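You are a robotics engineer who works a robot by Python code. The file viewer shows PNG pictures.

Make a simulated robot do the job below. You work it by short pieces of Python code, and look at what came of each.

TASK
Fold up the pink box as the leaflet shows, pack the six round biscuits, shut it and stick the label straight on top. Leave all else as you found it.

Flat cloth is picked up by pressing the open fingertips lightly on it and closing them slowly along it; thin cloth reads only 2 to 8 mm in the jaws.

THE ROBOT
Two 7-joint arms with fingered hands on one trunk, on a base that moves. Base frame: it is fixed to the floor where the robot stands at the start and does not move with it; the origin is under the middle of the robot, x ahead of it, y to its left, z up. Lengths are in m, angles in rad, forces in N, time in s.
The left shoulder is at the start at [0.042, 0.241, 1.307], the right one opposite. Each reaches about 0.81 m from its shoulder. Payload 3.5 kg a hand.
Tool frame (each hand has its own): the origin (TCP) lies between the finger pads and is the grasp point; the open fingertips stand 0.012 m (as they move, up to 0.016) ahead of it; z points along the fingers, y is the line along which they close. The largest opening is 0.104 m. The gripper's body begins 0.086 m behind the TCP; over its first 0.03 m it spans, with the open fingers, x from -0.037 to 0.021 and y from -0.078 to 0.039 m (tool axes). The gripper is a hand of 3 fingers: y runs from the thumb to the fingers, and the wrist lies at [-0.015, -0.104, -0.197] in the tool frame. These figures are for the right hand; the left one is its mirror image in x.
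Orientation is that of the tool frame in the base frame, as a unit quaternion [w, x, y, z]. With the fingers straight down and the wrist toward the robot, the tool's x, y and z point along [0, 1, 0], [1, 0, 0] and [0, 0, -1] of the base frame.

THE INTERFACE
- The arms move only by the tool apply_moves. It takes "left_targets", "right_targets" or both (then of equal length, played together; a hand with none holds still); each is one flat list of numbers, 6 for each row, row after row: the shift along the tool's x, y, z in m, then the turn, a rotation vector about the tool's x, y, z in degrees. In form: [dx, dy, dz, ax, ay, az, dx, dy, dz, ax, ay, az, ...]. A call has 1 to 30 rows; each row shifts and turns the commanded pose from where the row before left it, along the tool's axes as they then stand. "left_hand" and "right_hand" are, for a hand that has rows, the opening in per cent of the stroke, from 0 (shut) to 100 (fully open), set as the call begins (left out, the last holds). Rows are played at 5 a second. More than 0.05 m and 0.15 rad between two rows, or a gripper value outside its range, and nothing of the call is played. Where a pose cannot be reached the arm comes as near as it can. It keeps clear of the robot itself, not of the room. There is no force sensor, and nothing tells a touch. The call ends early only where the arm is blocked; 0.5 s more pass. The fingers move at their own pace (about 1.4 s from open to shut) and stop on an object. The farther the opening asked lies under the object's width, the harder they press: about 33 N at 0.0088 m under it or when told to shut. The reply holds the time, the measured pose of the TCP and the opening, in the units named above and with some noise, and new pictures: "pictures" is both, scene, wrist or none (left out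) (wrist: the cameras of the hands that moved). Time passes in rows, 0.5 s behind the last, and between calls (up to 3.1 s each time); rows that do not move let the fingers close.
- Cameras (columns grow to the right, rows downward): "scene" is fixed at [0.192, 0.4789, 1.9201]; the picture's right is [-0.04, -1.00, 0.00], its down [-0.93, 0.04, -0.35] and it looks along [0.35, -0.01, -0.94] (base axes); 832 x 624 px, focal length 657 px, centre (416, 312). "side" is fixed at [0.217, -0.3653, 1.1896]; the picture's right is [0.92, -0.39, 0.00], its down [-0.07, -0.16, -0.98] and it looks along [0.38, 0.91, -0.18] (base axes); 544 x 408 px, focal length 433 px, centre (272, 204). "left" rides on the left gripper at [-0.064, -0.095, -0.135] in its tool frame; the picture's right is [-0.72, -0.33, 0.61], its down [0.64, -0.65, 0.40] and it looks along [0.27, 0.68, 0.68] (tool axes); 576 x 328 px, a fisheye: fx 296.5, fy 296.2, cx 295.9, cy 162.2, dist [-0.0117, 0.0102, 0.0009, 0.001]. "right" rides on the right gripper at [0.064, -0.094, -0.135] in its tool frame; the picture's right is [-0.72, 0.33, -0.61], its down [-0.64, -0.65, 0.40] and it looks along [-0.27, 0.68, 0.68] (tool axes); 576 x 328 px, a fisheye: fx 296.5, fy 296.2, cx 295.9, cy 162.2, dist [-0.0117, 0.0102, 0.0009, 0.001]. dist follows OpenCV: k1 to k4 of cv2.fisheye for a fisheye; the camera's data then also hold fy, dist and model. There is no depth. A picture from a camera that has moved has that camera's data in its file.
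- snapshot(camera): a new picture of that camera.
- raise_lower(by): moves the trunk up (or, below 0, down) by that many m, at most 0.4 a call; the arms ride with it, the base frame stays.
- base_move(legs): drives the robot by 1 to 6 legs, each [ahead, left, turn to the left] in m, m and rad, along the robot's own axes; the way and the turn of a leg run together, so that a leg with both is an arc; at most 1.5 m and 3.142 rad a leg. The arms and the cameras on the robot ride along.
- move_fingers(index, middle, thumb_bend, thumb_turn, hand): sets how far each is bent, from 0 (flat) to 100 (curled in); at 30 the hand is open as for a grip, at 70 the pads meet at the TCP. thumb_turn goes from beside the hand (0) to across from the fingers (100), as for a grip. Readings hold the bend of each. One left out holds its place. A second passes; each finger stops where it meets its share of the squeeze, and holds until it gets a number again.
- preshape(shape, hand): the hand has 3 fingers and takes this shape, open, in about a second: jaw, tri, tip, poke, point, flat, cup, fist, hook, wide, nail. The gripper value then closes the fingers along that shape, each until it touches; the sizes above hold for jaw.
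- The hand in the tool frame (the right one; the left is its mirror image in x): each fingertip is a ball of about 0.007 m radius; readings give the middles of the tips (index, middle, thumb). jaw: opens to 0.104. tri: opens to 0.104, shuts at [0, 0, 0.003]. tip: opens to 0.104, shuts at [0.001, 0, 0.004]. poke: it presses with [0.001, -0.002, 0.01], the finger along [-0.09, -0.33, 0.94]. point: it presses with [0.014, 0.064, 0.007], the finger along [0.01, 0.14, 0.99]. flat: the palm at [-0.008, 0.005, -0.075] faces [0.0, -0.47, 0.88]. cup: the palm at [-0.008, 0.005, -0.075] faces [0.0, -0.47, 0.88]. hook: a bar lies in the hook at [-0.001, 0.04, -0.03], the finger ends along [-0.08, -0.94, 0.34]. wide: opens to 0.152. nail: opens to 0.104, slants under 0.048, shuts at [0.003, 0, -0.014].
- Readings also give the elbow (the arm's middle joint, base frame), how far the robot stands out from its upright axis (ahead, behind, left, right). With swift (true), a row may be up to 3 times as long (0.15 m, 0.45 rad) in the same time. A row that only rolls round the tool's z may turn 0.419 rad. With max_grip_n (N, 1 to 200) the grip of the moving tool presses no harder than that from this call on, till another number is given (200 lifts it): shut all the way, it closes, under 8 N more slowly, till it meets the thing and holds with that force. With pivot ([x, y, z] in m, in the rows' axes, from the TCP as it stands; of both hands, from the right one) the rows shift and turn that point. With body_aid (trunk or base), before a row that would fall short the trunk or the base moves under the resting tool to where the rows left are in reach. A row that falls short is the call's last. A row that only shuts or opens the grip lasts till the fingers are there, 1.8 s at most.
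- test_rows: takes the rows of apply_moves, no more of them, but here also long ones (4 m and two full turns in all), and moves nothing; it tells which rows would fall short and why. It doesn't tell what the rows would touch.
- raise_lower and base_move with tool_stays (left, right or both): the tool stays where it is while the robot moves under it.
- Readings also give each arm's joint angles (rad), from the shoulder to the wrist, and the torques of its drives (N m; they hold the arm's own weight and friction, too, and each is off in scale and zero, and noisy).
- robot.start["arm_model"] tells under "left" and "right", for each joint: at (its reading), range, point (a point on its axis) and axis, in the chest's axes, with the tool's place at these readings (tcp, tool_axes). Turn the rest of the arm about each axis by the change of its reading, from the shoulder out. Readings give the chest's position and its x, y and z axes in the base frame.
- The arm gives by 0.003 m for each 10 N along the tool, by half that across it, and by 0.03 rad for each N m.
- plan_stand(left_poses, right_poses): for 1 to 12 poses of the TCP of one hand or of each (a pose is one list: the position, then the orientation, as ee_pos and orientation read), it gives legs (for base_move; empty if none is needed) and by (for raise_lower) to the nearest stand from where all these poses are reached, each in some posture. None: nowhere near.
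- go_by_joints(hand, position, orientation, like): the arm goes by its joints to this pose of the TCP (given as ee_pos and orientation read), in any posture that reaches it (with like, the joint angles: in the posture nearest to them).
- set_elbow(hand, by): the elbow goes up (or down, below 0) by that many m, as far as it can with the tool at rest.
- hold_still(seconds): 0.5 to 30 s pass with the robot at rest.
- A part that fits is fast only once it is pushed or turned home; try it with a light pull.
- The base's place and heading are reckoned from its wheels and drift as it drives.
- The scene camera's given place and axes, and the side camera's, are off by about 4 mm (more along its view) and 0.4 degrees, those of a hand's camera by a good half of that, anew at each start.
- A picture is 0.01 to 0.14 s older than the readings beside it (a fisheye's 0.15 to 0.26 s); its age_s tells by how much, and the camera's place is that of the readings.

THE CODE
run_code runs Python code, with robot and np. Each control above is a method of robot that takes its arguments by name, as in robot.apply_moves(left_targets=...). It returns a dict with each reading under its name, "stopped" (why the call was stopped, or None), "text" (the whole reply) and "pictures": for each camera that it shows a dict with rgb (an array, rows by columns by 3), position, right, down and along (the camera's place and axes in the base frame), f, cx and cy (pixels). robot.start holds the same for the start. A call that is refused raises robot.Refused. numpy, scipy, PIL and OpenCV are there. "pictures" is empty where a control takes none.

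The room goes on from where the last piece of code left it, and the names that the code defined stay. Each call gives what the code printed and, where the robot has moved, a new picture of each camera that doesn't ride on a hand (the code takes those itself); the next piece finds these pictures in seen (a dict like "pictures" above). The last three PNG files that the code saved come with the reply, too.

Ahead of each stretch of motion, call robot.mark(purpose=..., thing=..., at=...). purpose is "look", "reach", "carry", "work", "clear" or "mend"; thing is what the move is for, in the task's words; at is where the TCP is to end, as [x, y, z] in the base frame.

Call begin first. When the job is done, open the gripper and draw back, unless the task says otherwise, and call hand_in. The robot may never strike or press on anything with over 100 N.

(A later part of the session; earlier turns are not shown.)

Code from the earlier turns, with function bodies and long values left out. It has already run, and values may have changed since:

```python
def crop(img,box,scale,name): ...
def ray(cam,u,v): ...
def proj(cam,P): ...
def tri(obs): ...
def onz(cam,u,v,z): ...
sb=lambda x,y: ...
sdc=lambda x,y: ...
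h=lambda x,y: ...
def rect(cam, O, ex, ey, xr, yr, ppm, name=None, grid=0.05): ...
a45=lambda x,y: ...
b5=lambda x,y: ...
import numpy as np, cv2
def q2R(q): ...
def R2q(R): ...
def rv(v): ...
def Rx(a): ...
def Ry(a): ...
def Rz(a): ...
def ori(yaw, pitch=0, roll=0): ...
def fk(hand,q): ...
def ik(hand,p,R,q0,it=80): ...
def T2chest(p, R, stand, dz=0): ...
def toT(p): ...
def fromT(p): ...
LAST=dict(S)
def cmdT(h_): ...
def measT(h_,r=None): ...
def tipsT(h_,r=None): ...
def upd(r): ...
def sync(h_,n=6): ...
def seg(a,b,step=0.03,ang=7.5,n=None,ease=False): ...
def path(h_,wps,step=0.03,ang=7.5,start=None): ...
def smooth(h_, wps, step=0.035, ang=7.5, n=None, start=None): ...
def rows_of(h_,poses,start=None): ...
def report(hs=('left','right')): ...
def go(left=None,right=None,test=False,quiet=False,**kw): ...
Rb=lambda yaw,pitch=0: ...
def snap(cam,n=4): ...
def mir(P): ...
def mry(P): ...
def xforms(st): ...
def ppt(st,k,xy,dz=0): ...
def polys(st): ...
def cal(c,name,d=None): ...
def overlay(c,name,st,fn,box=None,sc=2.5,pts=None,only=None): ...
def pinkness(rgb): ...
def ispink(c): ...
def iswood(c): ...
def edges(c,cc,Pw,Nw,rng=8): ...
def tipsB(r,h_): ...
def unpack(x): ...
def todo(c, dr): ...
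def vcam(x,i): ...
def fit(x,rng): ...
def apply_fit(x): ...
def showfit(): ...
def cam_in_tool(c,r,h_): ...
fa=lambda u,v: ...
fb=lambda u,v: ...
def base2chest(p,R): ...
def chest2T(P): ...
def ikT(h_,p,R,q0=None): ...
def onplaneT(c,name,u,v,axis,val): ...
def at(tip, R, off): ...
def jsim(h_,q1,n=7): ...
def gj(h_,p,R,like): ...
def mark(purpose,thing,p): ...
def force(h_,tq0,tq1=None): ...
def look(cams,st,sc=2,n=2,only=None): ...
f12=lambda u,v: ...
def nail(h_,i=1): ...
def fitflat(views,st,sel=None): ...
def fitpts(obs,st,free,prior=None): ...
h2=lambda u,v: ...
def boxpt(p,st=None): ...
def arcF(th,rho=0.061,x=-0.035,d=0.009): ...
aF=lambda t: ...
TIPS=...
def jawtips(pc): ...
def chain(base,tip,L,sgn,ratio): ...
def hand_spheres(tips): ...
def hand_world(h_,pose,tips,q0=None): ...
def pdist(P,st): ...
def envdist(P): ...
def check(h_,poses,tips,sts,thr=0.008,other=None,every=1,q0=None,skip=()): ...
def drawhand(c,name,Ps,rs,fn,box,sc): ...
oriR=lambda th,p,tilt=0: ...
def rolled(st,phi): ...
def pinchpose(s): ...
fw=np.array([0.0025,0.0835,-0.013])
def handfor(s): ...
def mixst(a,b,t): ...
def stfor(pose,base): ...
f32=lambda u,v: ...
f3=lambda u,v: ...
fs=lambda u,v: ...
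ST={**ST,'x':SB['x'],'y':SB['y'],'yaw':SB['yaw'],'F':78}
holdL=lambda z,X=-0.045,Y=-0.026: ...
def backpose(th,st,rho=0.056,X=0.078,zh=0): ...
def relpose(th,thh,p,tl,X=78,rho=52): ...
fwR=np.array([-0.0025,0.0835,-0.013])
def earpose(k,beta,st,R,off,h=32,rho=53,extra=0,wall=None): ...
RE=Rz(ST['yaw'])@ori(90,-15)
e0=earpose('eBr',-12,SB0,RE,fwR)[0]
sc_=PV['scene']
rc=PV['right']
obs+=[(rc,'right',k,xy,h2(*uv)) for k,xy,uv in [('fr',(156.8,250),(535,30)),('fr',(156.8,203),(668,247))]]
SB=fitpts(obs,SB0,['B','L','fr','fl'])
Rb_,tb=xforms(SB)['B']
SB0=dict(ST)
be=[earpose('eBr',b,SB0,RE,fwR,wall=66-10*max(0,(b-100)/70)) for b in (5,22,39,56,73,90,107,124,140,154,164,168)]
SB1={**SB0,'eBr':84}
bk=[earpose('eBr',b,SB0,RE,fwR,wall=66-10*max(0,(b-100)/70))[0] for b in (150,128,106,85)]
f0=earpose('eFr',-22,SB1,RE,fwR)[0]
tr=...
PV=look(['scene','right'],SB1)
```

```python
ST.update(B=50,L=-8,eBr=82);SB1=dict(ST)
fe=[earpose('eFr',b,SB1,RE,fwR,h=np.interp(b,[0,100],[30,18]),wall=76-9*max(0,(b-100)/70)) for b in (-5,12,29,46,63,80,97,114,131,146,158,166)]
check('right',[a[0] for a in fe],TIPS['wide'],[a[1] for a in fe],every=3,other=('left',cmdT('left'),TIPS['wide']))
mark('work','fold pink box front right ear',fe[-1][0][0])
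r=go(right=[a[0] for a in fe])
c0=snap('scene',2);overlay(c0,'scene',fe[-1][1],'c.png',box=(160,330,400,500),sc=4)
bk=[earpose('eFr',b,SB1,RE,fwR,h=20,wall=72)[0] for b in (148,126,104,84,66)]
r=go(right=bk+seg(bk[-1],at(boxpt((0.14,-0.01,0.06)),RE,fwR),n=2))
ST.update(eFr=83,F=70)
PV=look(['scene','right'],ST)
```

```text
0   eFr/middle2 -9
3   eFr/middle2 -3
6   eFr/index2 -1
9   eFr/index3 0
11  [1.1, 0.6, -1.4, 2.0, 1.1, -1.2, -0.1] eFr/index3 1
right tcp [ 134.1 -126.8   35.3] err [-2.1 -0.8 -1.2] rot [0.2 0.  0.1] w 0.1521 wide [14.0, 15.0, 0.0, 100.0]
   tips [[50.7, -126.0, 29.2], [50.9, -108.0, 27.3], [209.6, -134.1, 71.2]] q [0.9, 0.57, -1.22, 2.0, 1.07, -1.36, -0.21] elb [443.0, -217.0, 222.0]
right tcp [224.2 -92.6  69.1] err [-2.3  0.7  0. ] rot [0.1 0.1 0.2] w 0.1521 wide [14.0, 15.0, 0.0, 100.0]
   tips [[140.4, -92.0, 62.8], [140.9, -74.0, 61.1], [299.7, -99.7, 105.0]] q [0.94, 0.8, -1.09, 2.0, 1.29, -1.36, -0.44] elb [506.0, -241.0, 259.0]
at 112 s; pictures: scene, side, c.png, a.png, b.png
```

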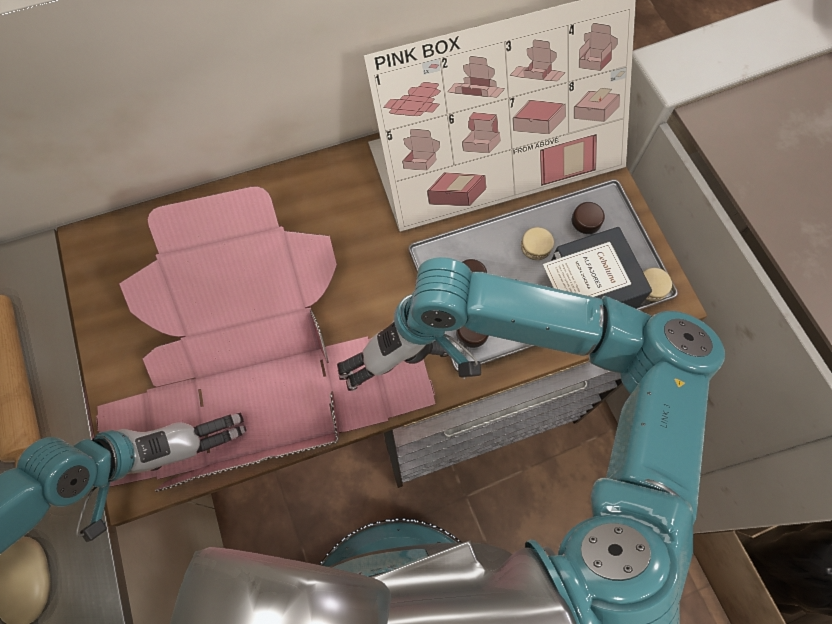

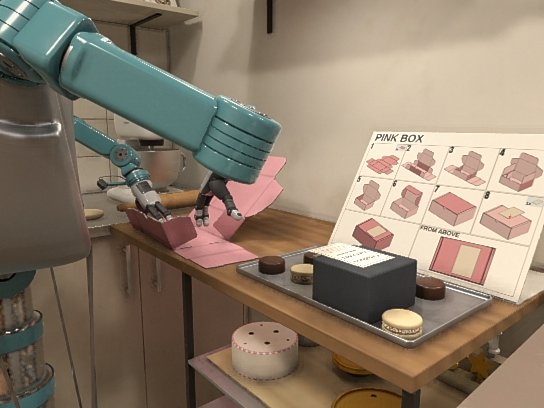

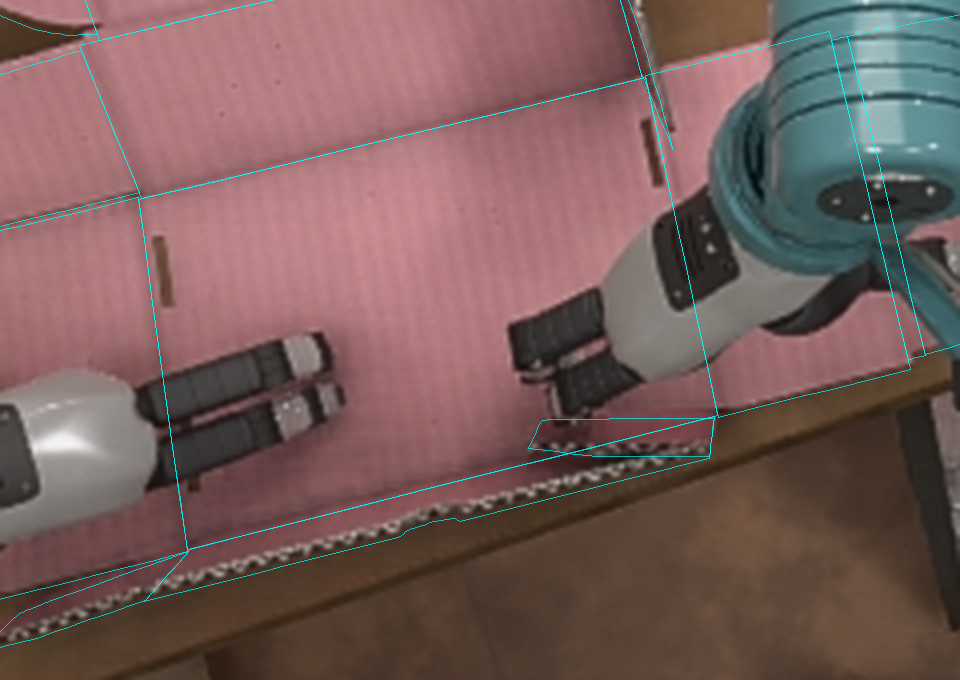

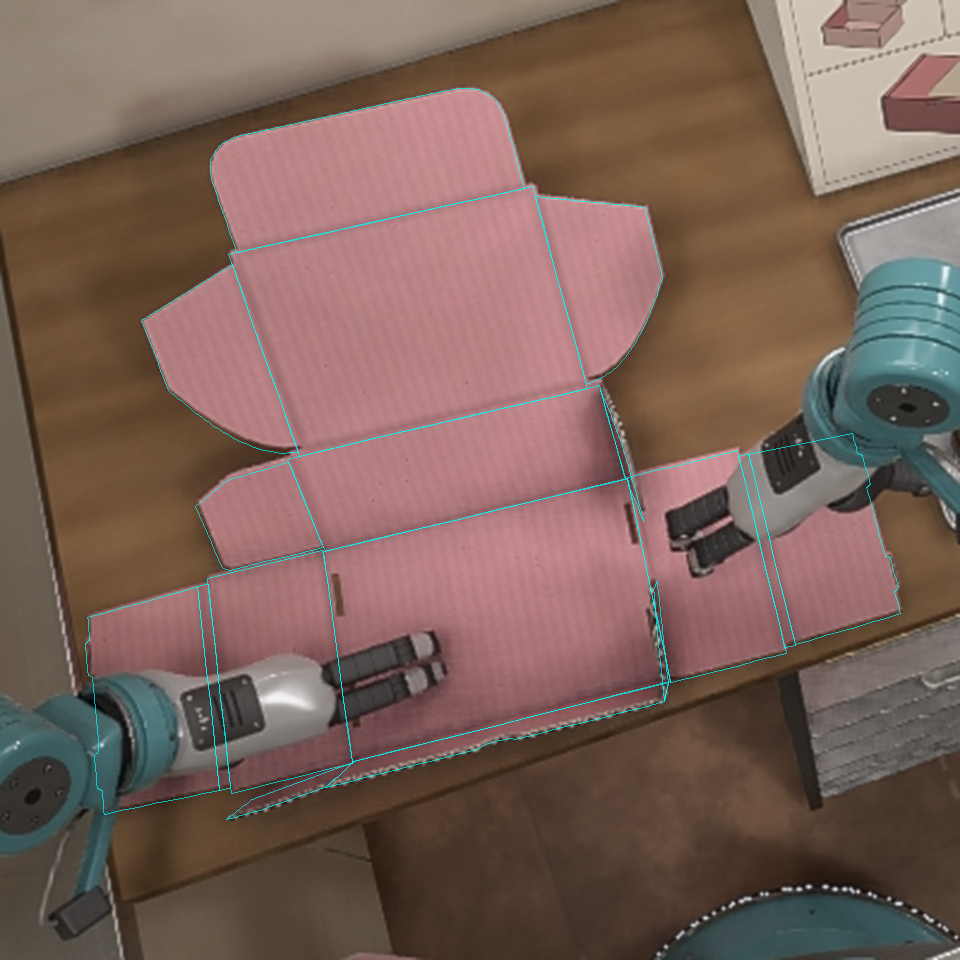

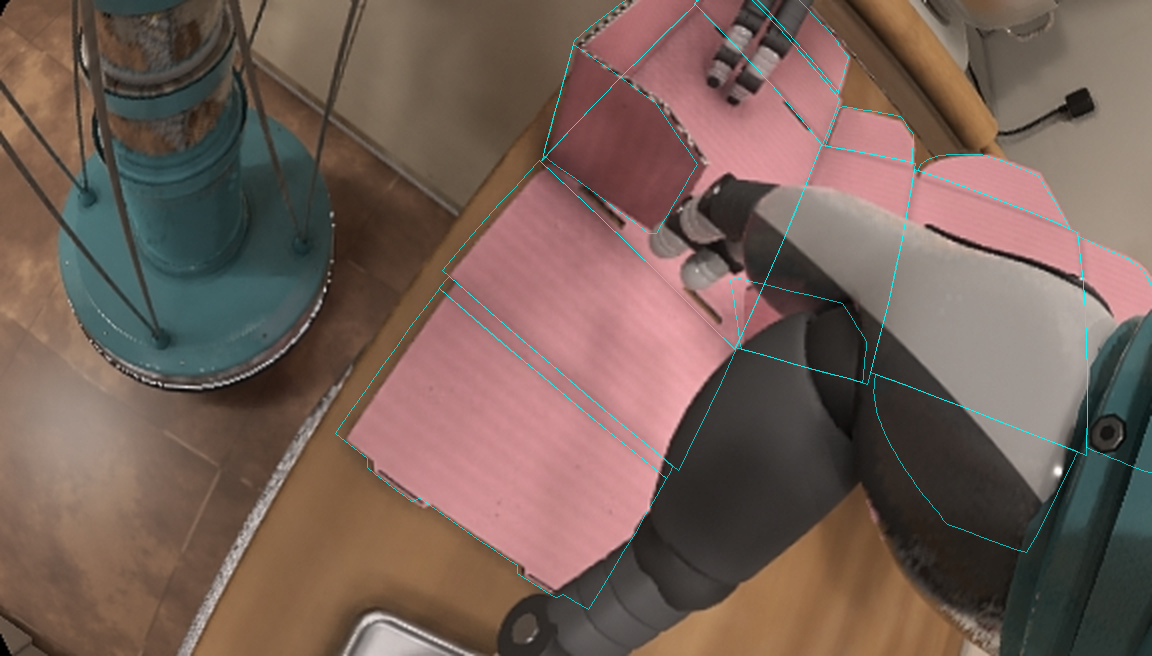

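```python
ST.update(F=71,B=47.5,L=-4,eFr=85)
pc,Rc=cmdT('left');Rq=Rz(-3)@Rx(5)@ori(-87,-3)
iL=np.array(LAST['left_fingertips'][0])
p0=at(boxpt((-0.045,-0.04,0.014)),Rq,iL);p1=at(boxpt((-0.045,-0.064,0.013)),Rq,iL)
p2=(p1[0]+[0,-0.047,0],Rq)
pl=seg(cmdT('left'),(pc+[0.002,0,0.013],Rc),n=2);pl+=smooth('left',[p0,p1],start=pl[-1],n=3)+seg(p1,p2,n=6)
check('left',pl[:5],TIPS['wide'],ST)
Sx={**ST,'y':-106,'yaw':-1.5}
RHj=lambda st:Rz(st['yaw'])@ori(88,-1.5)
pr_=smooth('right',[(boxpt((0.16,-0.0,0.11)),ori(84,-8)),(boxpt((0.095,0.005,0.105),Sx),RHj(Sx))],n=len(pl))
check('right',pr_,TIPS['jaw'],ST,every=2,other=('left',pl,TIPS['wide']))
mark('work','slide pink box to the table edge',p2[0])
r=go(left=pl,right=pr_,right_hand=68)
PV=look(['scene','right'],Sx)
```

```text
0   base/index3 -5, Il/thumb3 -4, table/index3 -2
1   base/index3 1, Il/thumb3 3, table/index3 4
2   base/index3 4, table/index3 7
3   base/middle3 4, table/middle3 7
4  [0.7, 1.0, -1.0, 2.0, 1.4, -1.0, -0.9] base/middle3 3, F/index3 2, eFl/index1 5, table/middle3 6
0   
2   
4   
6   
8   
10  [1.1, 0.6, -1.3, 2.0, 1.3, -1.1, -0.2] 
left tcp [-129.4 -158.9    1.2] err [ 0.2  1.5 -0.8] rot [0.2 0.1 0. ] w 0.1508 wide [14.0, 16.0, 0.0, 100.0]
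   tips [[-46.0, -165.3, 10.7], [-46.0, -148.5, 10.9], [-212.3, -161.4, 20.4]] q [1.26, 1.14, -1.87, 2.14, 1.37, -0.58, -0.67] elb [-438.0, -291.0, 331.0]
right tcp [  98.1 -102.6  104.4] err [-1.5  0.9 -0.6] rot [ 0.1 -0.  -0.2] w 0.0969 wide [33.0, 30.0, 35.0, 97.0]
   tips [[43.8, -105.7, 99.2], [40.4, -88.0, 99.7], [156.9, -106.7, 104.0]] q [0.96, 0.57, -1.09, 2.01, 1.25, -1.26, -0.27] elb [443.0, -207.0, 241.0]
at 117 s; pictures: scene, side, a.png, b.png
```

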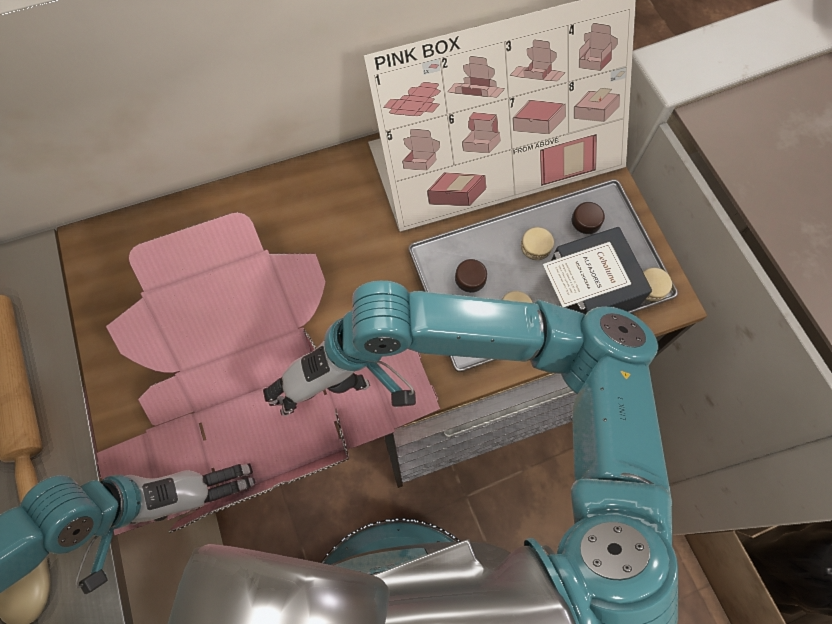

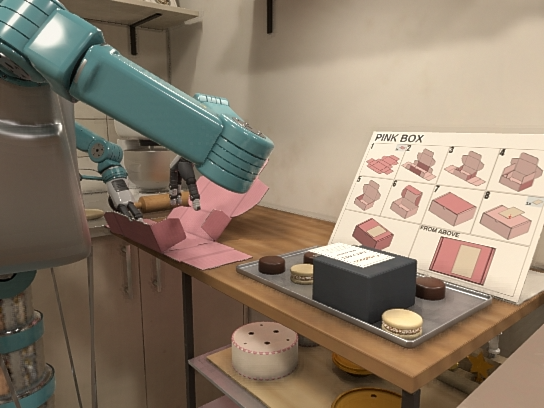

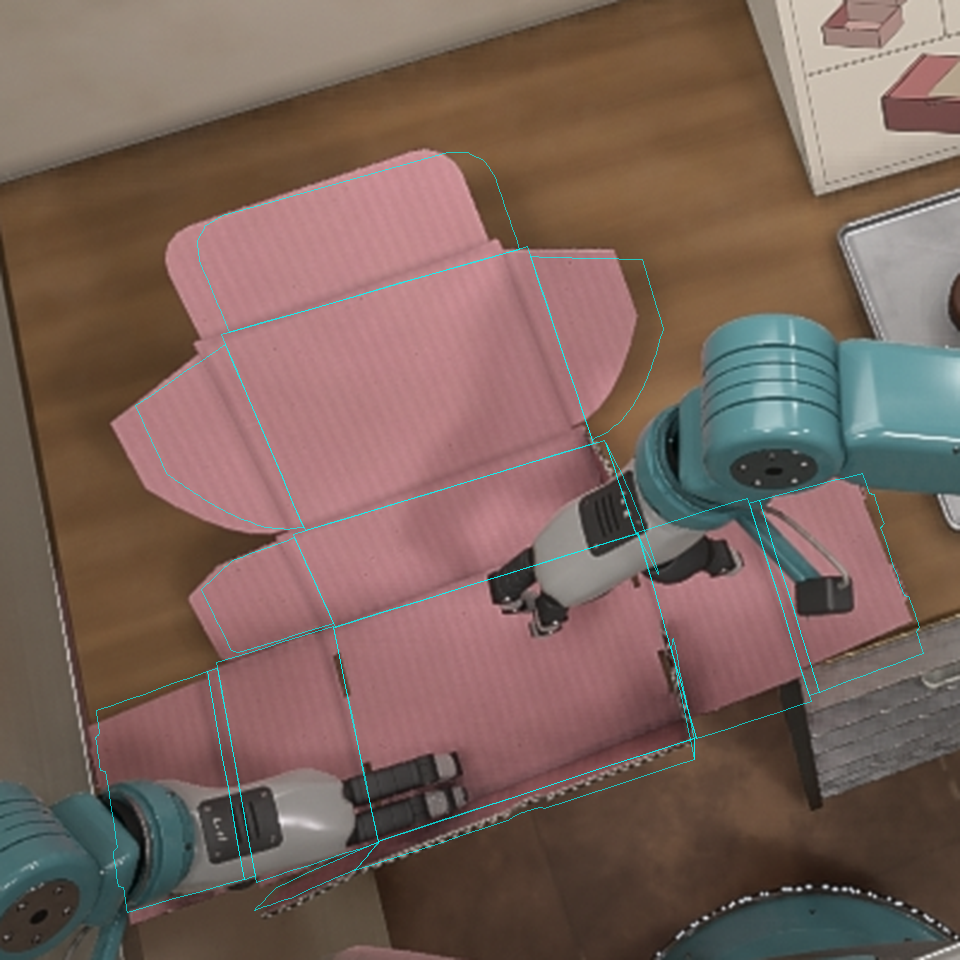

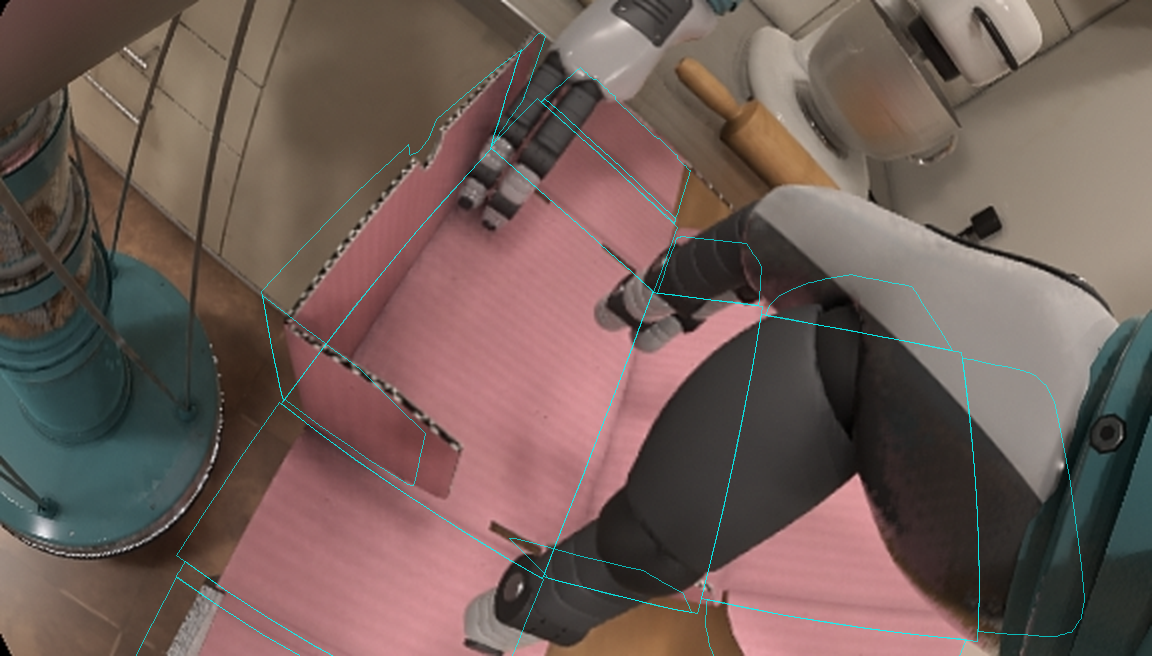

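```python
import types
names=[k for k,v in globals().items() if isinstance(v,types.FunctionType)]
c=PV['scene']
obs=[(c,'scene','Ir',(255.6,-63.8),fs(914,622)),(c,'scene','L',(93,279),fs(498,240)),(c,'scene','L',(-93,279),fs(195,344)),(c,'scene','fr',(156.8,250),fs(614,250)),(c,'scene','fl',(-156.8,250),fs(110,423)),(c,'scene','eBl',(-165.7,124.7),fs(189,599)),(c,'scene','Il',(-255.6,63.8),fs(89,727))]
ST.update(x=3,y=-99,yaw=3)
ST=fitpts(obs,ST,['x','y','yaw','B','L','fr','fl','eBl'])
PV=look(['scene','left','right'],ST)
```

```text
{'x': 1.9, 'y': -99.8, 'yaw': 1.9, 'B': 49.8, 'L': -6.1, 'fr': 2.1, 'fl': -1.1, 'eBl': -2.5} res [-0.  -0.   0.1 -0.1 -0.1 -0.   0.3 -0.1  0.1  0.  -0.2 -0.1 -0.   0.2]
at 121 s; pictures: a.png, b.png, c.png
```

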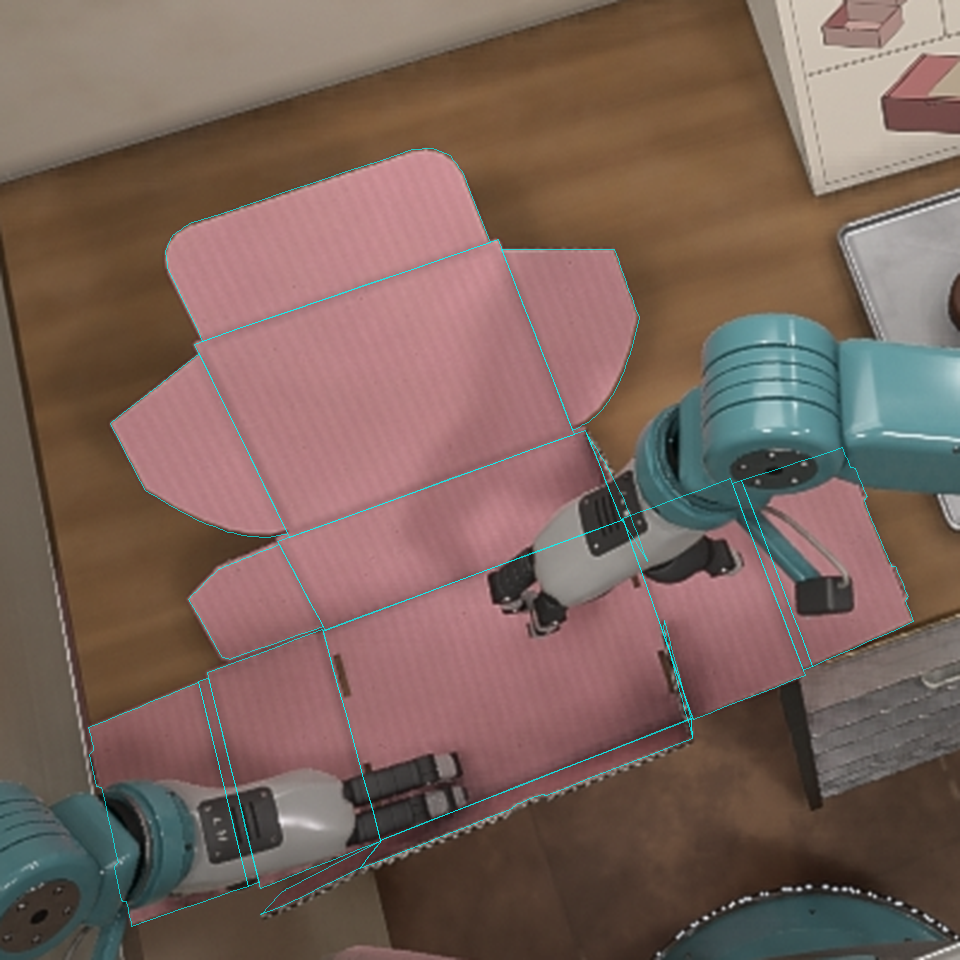

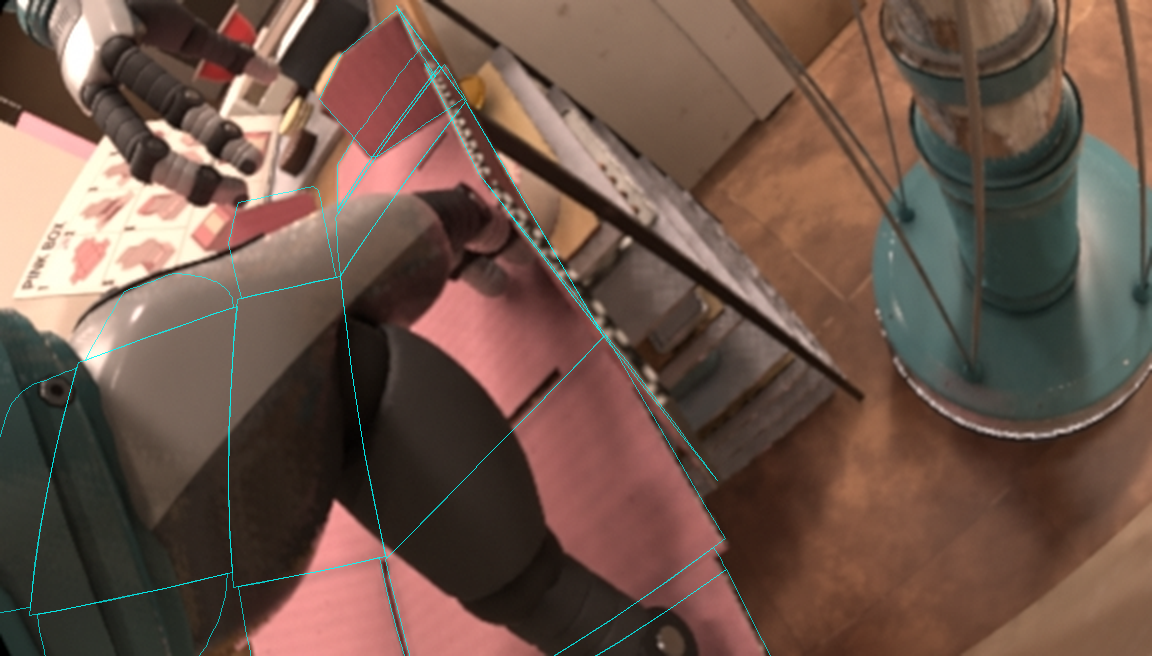

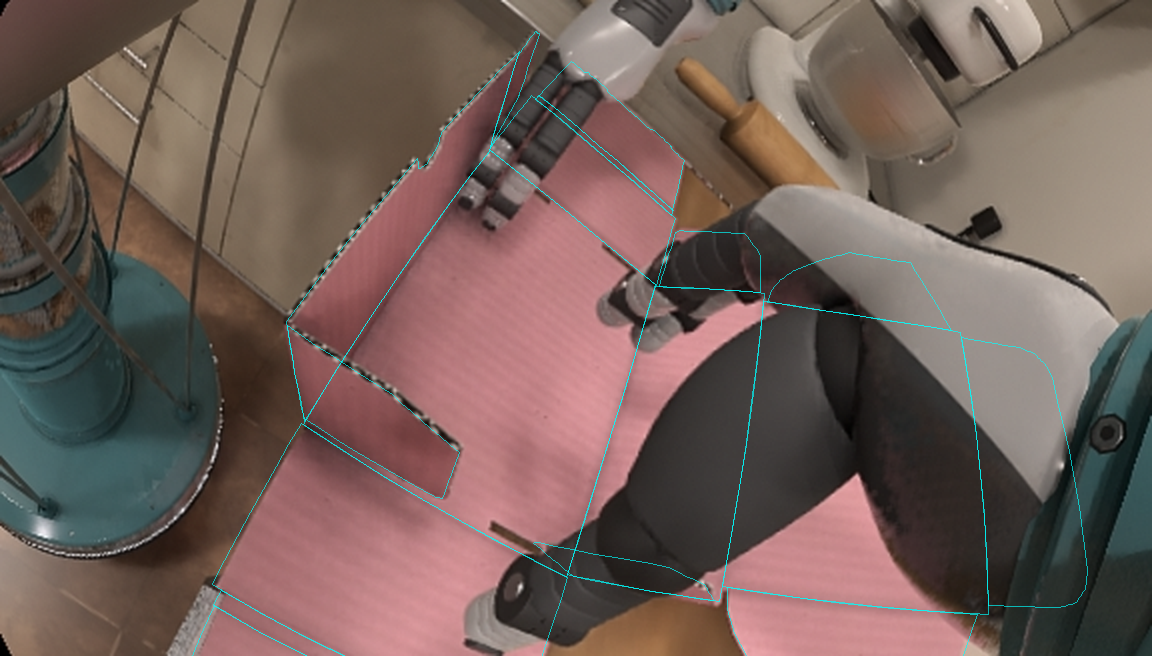

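```python
def simpush(h_,poses,tips,st,k,lo=None,hi=178,sgn=1,thr=0.005,sub=3,other=None,q0=None,verbose=True,kk=None,skip=()):
    # panel k is pushed (angle grows) till the hand no longer penetrates it
    st=dict(st);q=LAST[h_+'_joint angles'] if q0 is None else q0;sts=[];kk=kk or [k]
    prev=poses[0]
    for i,pose in enumerate(poses):
        tp=tips[i] if np.ndim(tips)==3 else tips
        for ps in seg(prev,pose,n=sub):
            nm,P,r,_,_=hand_world(h_,ps,tp);who=''
            while sgn*st.get(k,0)<sgn*hi:
                D=pdist(P,st);d=np.min([D[a] for a in kk],0)-r
                if d.min()>-0.0003: break
                who=nm[np.argmin(d)];st[k]=st.get(k,0)+sgn
        prev=pose;sts.append(dict(st))
        nm,P,r,q,e=hand_world(h_,pose,tp,q);D={**pdist(P,st),**envdist(P)}
        if other is not None:
            op=other[1][min(i,len(other[1])-1)] if isinstance(other[1],list) else other[1]
            _,P2,r2,_,_=hand_world(other[0],op,other[2]);D['OTHER']=(np.linalg.norm(P[:,None]-P2[None],axis=2)-r2).min(1)
        s=['%s/%s %.0f'%(a,nm[np.argmin(d-r)],(d-r).min()*1000) for a,d in D.items() if (d-r).min()<thr and a not in kk and a not in skip]
        if verbose: print(i,k,round(st.get(k,0)),who,'IKERR %.3f'%e if e>0.002 else '',', '.join(s))
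    print('q',np.round(q,2).tolist())
    return sts,q
RB=Rz(ST['yaw'])
holdR=lambda z,st=None:(boxpt([0.088,0.008,z],st),RHj(st or ST))
RL=lambda p,yaw=-90,roll=0:RB@ori(yaw,p,roll)
tipL=lambda x,y,z,R:at(boxpt([x,y,z]),R,fw)
print(cmdT('left')[0],cmdT('right')[0],LAST['left_shape'],LAST['right_shape'])
w=[tipL(-0.07,-0.035,0.045,RL(-12)),tipL(-0.15,0.04,0.085,RL(-20)),tipL(-0.170,0.105,0.075,RL(-22)),tipL(-0.160,0.128,0.03,RL(-22))]
A=smooth('left',w,0.035)
check('left',A,TIPS['wide'],ST,other=('right',holdR(0.004),TIPS['jaw']))
w2=[tipL(-0.152,0.10,0.028,RL(-22))]+[earpose('eBl',b,ST,RL(-20),fw,h=h,rho=50)[0] for b,h in((30,32),(60,30),(90,28),(120,24),(145,20),(165,18))]
Bp=smooth('left',w2,0.016,start=A[-1])
sts,q=simpush('left',Bp,TIPS['wide'],ST,'eBl',other=('right',holdR(0.004),TIPS['jaw']))
```

```text
[-0.1296 -0.1604  0.002 ] [ 0.0996 -0.1035  0.105 ] wide wide
0   
1   
2   
3   
4   
5   
6   
7   
8  [1.2, 0.8, -1.3, 1.4, 1.5, -1.3, -1.1] eBl/index2 -0
0 eBl 20   
1 eBl 36 index2  
2 eBl 46 index2  
3 eBl 54 index2  
4 eBl 68 index2  
5 eBl 80 index2  
6 eBl 92 index2  
7 eBl 110 middle3  
8 eBl 128 middle3  
9 eBl 146 middle3  
10 eBl 164 middle3  
q [1.17, 0.82, -1.36, 1.76, 1.42, -1.26, -0.65]
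at 121 s; pictures: none, as the robot has not moved
```

```python
Rr=path('right',[(*holdR(0.02),0.03),(*holdR(0.011),0.009),(*holdR(0.002),0.005)])
check('right',Rr,TIPS['jaw'],ST)
w=[tipL(-0.07,-0.035,0.045,RL(-12)),tipL(-0.15,0.04,0.085,RL(-20)),tipL(-0.172,0.112,0.078,RL(-22)),tipL(-0.162,0.134,0.034,RL(-22))]
A=smooth('left',w,0.033)
check('left',A,TIPS['wide'],ST,other=('right',Rr,TIPS['jaw']))
print(len(A),len(Rr))
```

```text
0   
1   
2   base/middle3 6
3   base/middle3 -3, Or/thumb3 2, table/middle3 -0
4   base/middle3 -8, Or/thumb3 -2, table/middle3 -5
5  [0.9, 0.5, -1.2, 1.7, 1.2, -1.1, -0.5] base/index3 -5, Or/thumb3 -7, table/middle3 -9
0   
1   
2   
3   
4   
5   
6   
7   
8   
9  [1.2, 0.8, -1.3, 1.4, 1.6, -1.3, -1.1] eBl/index2 7
10 6
at 121 s; pictures: none, as the robot has not moved
```

```python
tqR0=np.array(LAST['right_joint torques'])
mark('reach','pink box: hold the base, get behind the left back ear',A[-1][0])
r=go(left=A,right=Rr)
print(force('right',tqR0))
PV=look(['scene','left','right'],ST)
```

```text
left tcp [-244.8   23.1   53.4] err [ 1.8 -0.4  0.2] rot [-0. -0. -0.] w 0.1508 wide [14.0, 16.0, 0.0, 100.0]
   tips [[-162.6, 20.2, 35.6], [-163.6, 36.9, 34.3], [-316.8, 20.0, 98.8]] q [1.47, 0.83, -1.73, 1.34, 1.77, -1.15, -1.1] elb [-377.0, -204.0, 355.0]
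right tcp [ 88.3 -88.2  12.1] err [-1.3  0.7 10.1] rot [0.5 2.4 0.3] w 0.0966 wide [31.0, 31.0, 35.0, 97.0]
   tips [[32.2, -94.5, 9.2], [30.0, -76.8, 8.8], [147.1, -88.3, 9.2]] q [0.83, 0.51, -1.16, 1.75, 1.23, -1.06, -0.58] elb [430.0, -224.0, 202.0]
[ -4.9   0.5 -19.2]
at 125 s; pictures: scene, side, a.png, b.png, c.png
```

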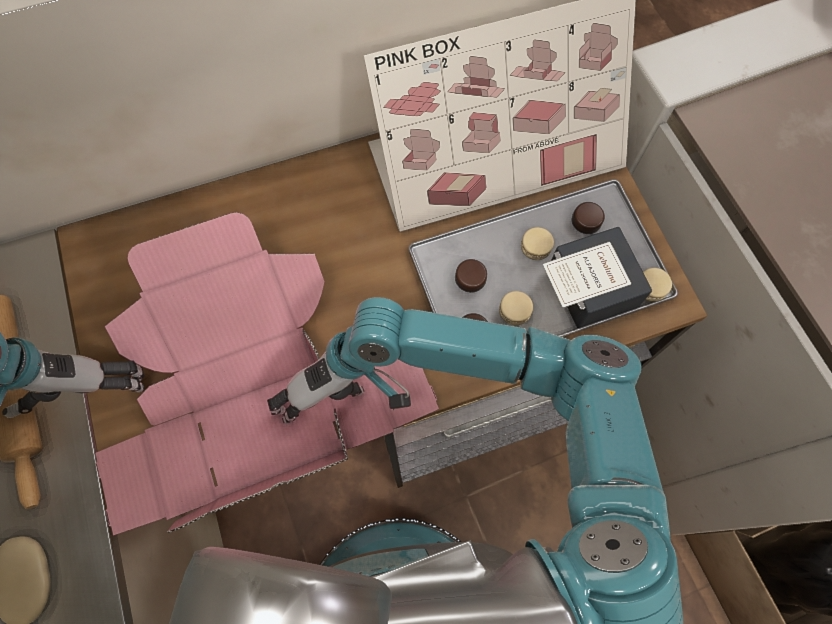

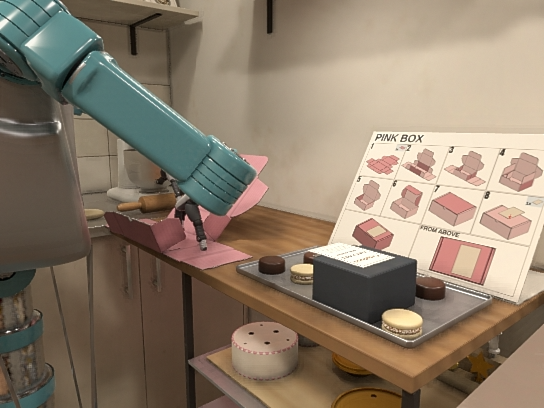

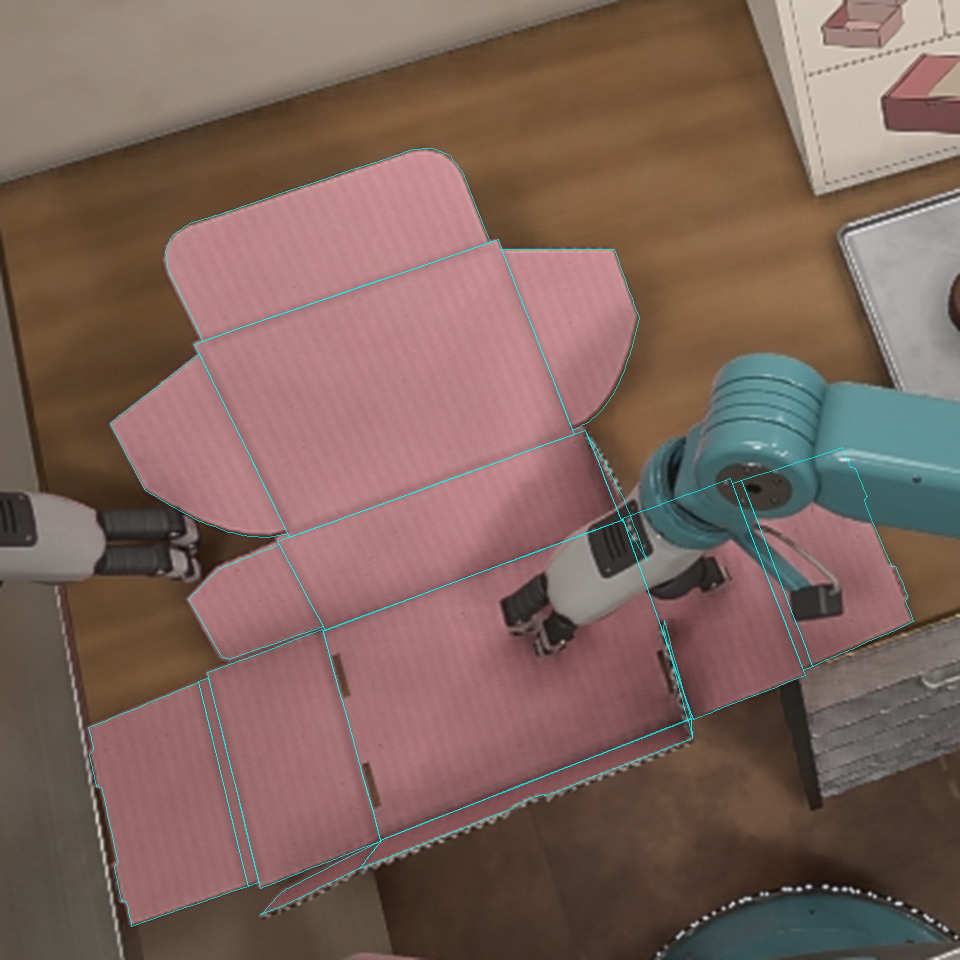

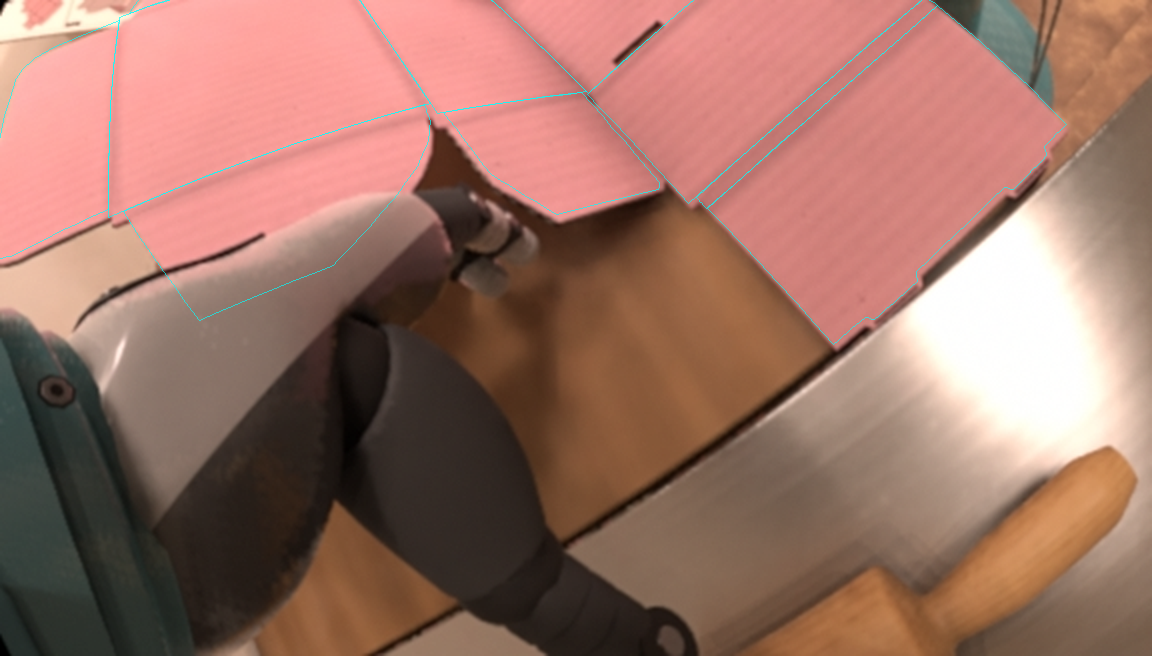

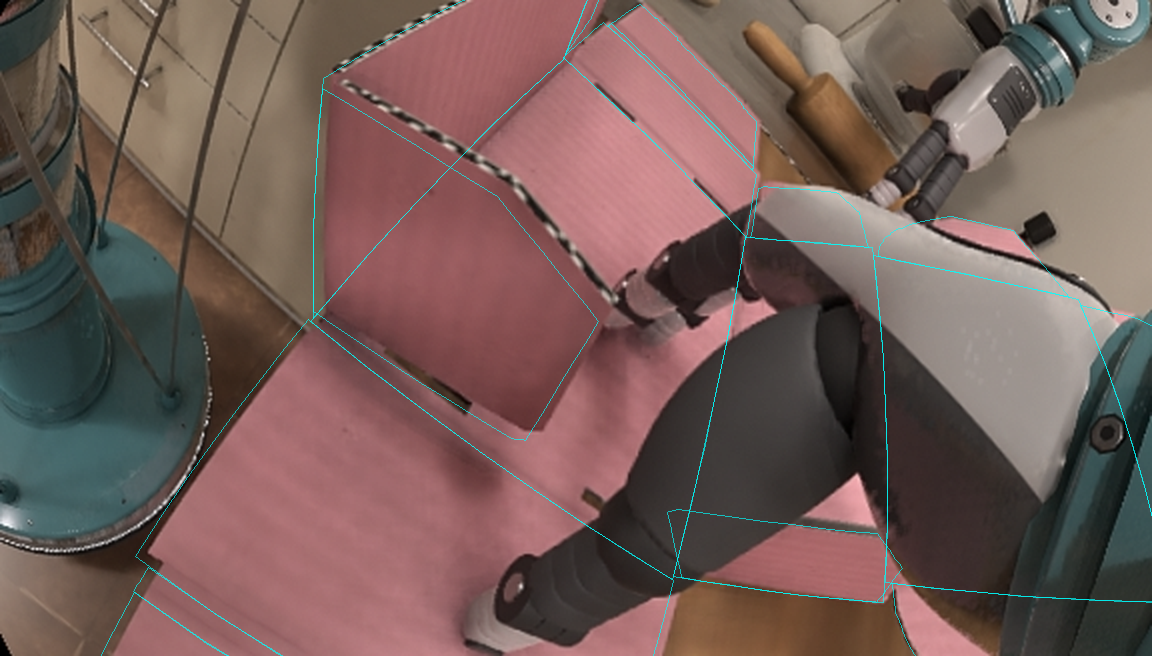

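```python
w2=[tipL(-0.153,0.105,0.026,RL(-22))]+[earpose('eBl',b,ST,RL(-20),fw,h=h,rho=49)[0] for b,h in((30,32),(60,30),(90,28),(120,24),(145,20),(166,18))]
Bp=smooth('left',w2,0.015)
sts,q=simpush('left',Bp,TIPS['wide'],ST,'eBl',other=('right',holdR(0.012),TIPS['jaw']))
tqL0=np.array(LAST['left_joint torques'])
mark('work','pink box: fold the left back ear in',Bp[-1][0])
r=go(left=Bp)
print(force('left',tqL0))
PV=look(['scene','left','right'],sts[-1])
```

```text
0 eBl 10   
1 eBl 28 index2  
2 eBl 40 index1  
3 eBl 50 index2  
4 eBl 60 index2  
5 eBl 70 index2  
6 eBl 84 index2  
7 eBl 96 index2  
8 eBl 112 middle3  
9 eBl 130 middle3  
10 eBl 148 middle3  
11 eBl 166 middle3  
q [1.16, 0.81, -1.36, 1.75, 1.42, -1.26, -0.66]
left tcp [-140.   -45.4   46.1] err [-0.4 -0.1 -0.8] rot [ 0.1 -0.1 -0.1] w 0.1516 wide [14.0, 14.0, 0.0, 100.0]
   tips [[-57.0, -49.3, 30.9], [-53.9, -33.1, 32.3], [-213.6, -48.5, 89.0]] q [1.5, 0.81, -1.81, 1.75, 1.6, -1.01, -0.64] elb [-376.0, -201.0, 355.0]
[ 2.2  0.7 -4.1]
at 129 s; pictures: scene, side, a.png, b.png, c.png
```

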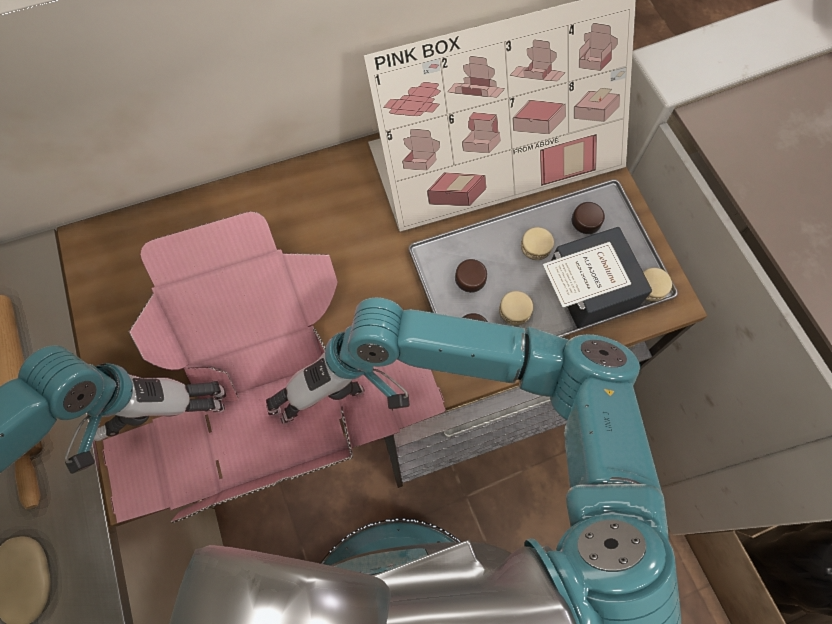

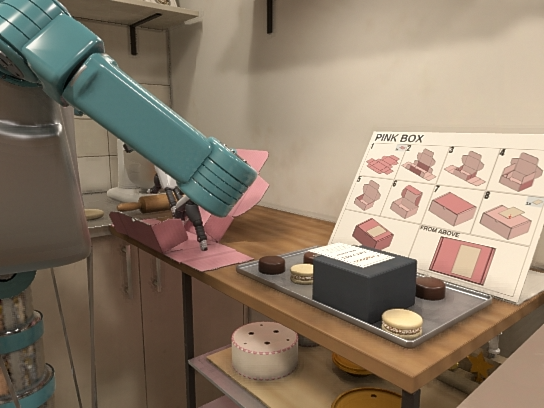

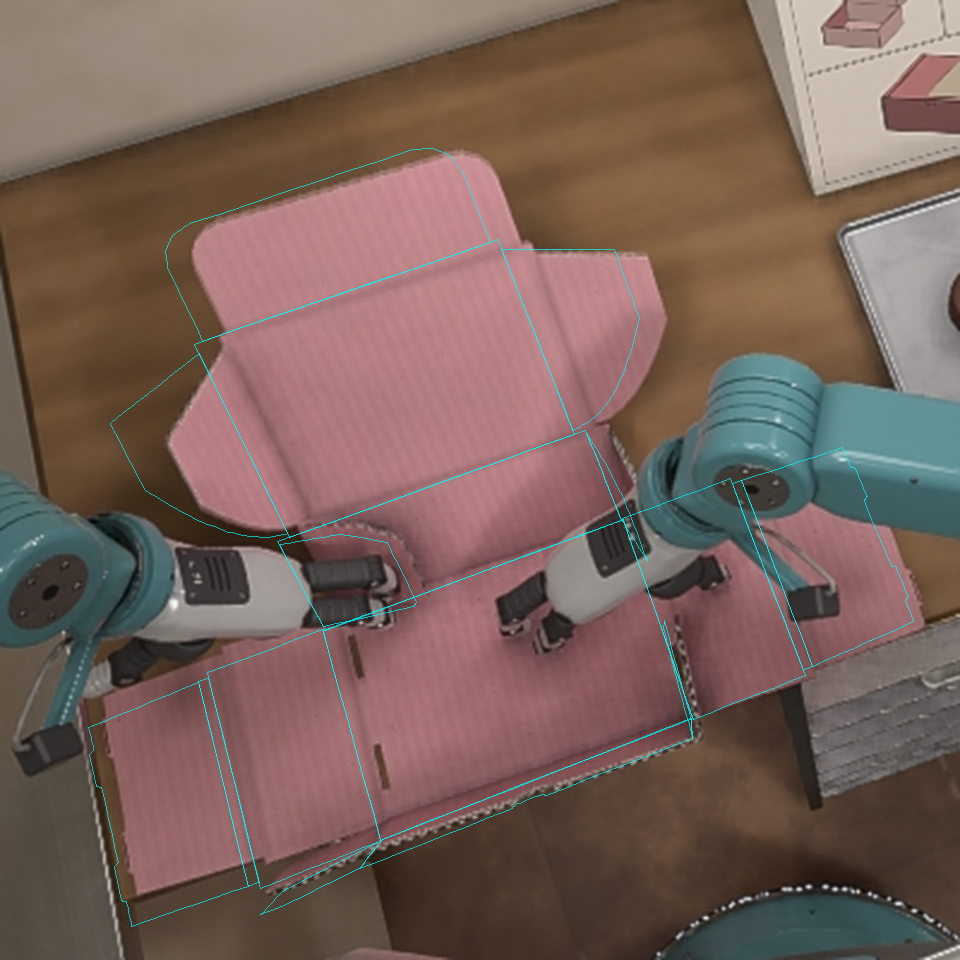

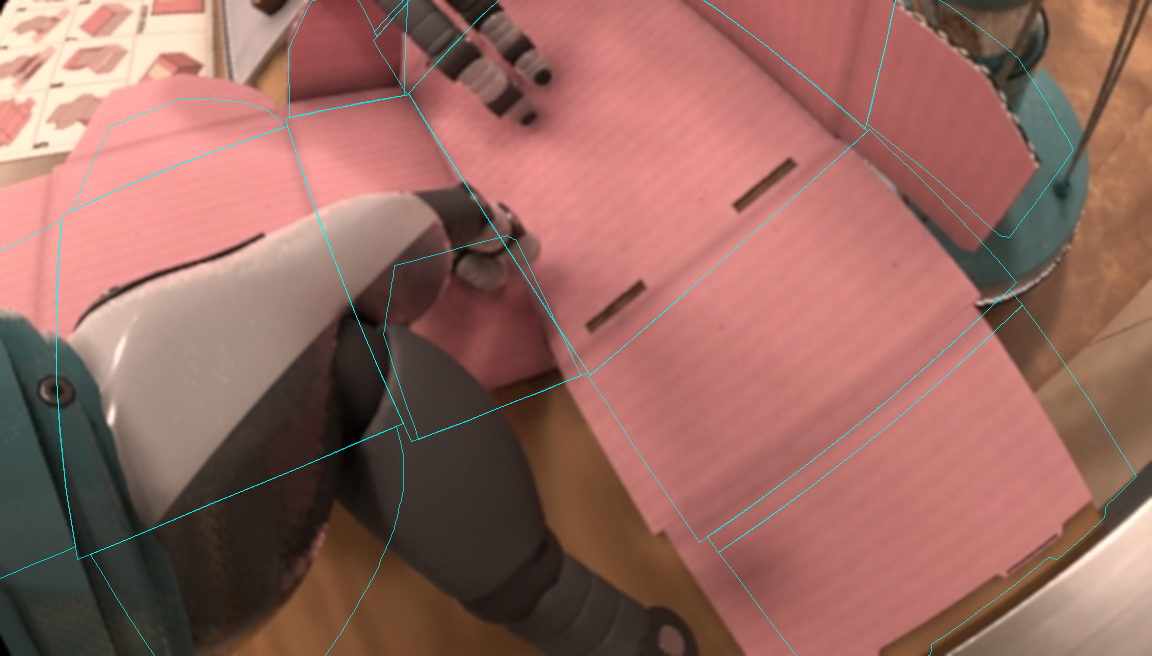

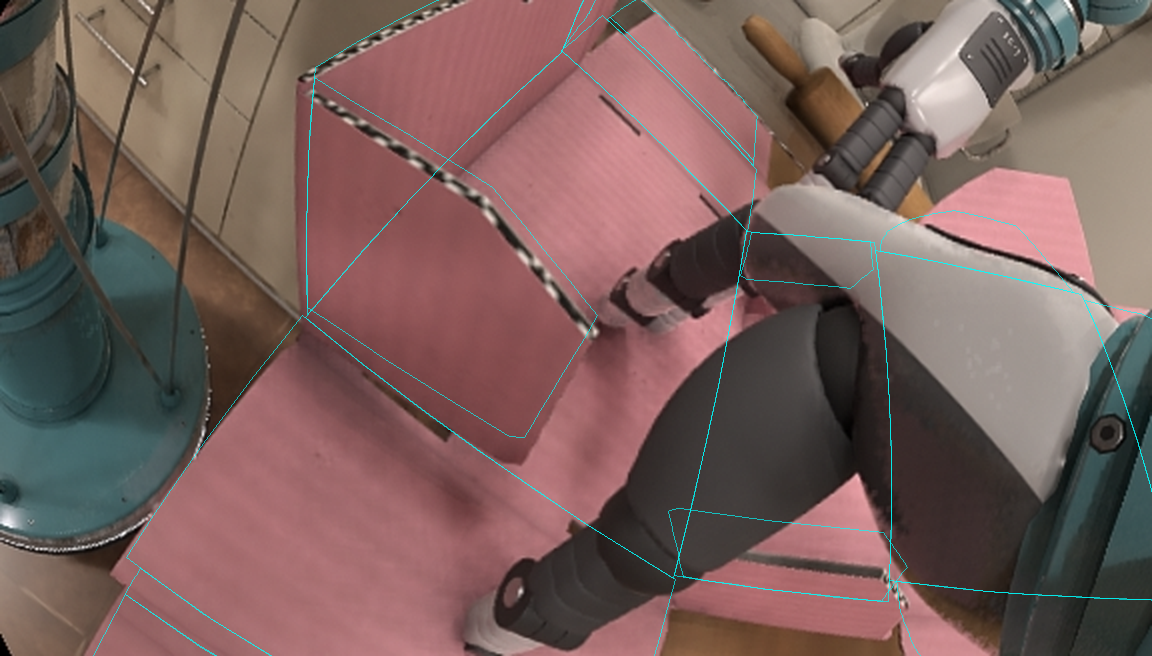

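```python
c=PV['scene'];l=PV['left'];rr=PV['right']
S1=dict(sts[-1]);S1['fl']=30
obs=[(c,'scene','Ir',(255.6,-63.8),fs(924,630)),(c,'scene','L',(93,279),fs(530,243)),(c,'scene','L',(-93,279),fs(222,337)),(c,'scene','fr',(156.8,250),fs(649,257)),(c,'scene','fr',(156.8,203),fs(667,320)),(c,'scene','fl',(-156.8,250),fs(168,443)),(c,'scene','fl',(-156.8,203),fs(200,503)),(c,'scene','Il',(-255.6,-63.8),fs(135,893)),(c,'scene','Il',(-255.6,63.8),fs(104,697)),
(l,'left','Il',(-255.6,-63.8),h2(1092,498)),(l,'left','Ol',(-177.7,-70.8),h2(978,297)),(l,'left','Ol',(-177.7,70.8),h2(655,535)),(rr,'right','F',(100.7,-142.7),h2(298,80)),(rr,'right','eFr',(165.7,-124.7),h2(597,335)),(rr,'right','eFr',(140.5,-138),h2(485,205)),(rr,'right','fl',(-156.8,250),h2(1066,178)),(rr,'right','fl',(-156.8,203),h2(995,168))]
S1=fitpts(obs,S1,['x','y','yaw','B','L','fr','fl','F','eFr'])
for i,k in enumerate(['scene','left','right']): overlay(PV[k],k,S1,'abc'[i]+'.png',box={'scene':(60,150,460,550)}.get(k),sc={'scene':2.4}.get(k,2))
check('left',[measT('left')],TIPS['wide'],S1,thr=0.03)
```

```text
{'x': 10.8, 'y': -94.3, 'yaw': -0.7, 'B': 49.2, 'L': 3.9, 'fr': 5.3, 'fl': 53.9, 'F': 71.0, 'eFr': 88.3} res [ 0.9 -0.9 -0.1 -0.9 -1.3 -1.2 -0.7 -0.4  0.2  0.5 -0.7 -1.2  0.7  0.9  0.6  0.6 -0.5 -0.6 -0.6 -0.5  0.3 -1.2 -1.7 -0.7  1.6 -0.  -1.3 -0.3  0.2 -0.6  0.6
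 -1.  -1.6  0.1]
0  [1.2, 0.8, -1.4, 1.8, 1.4, -1.2, -0.6] base/middle3 22, B/middle3 18, eBl/middle3 9, table/middle3 25
at 129 s; pictures: a.png, b.png, c.png
```

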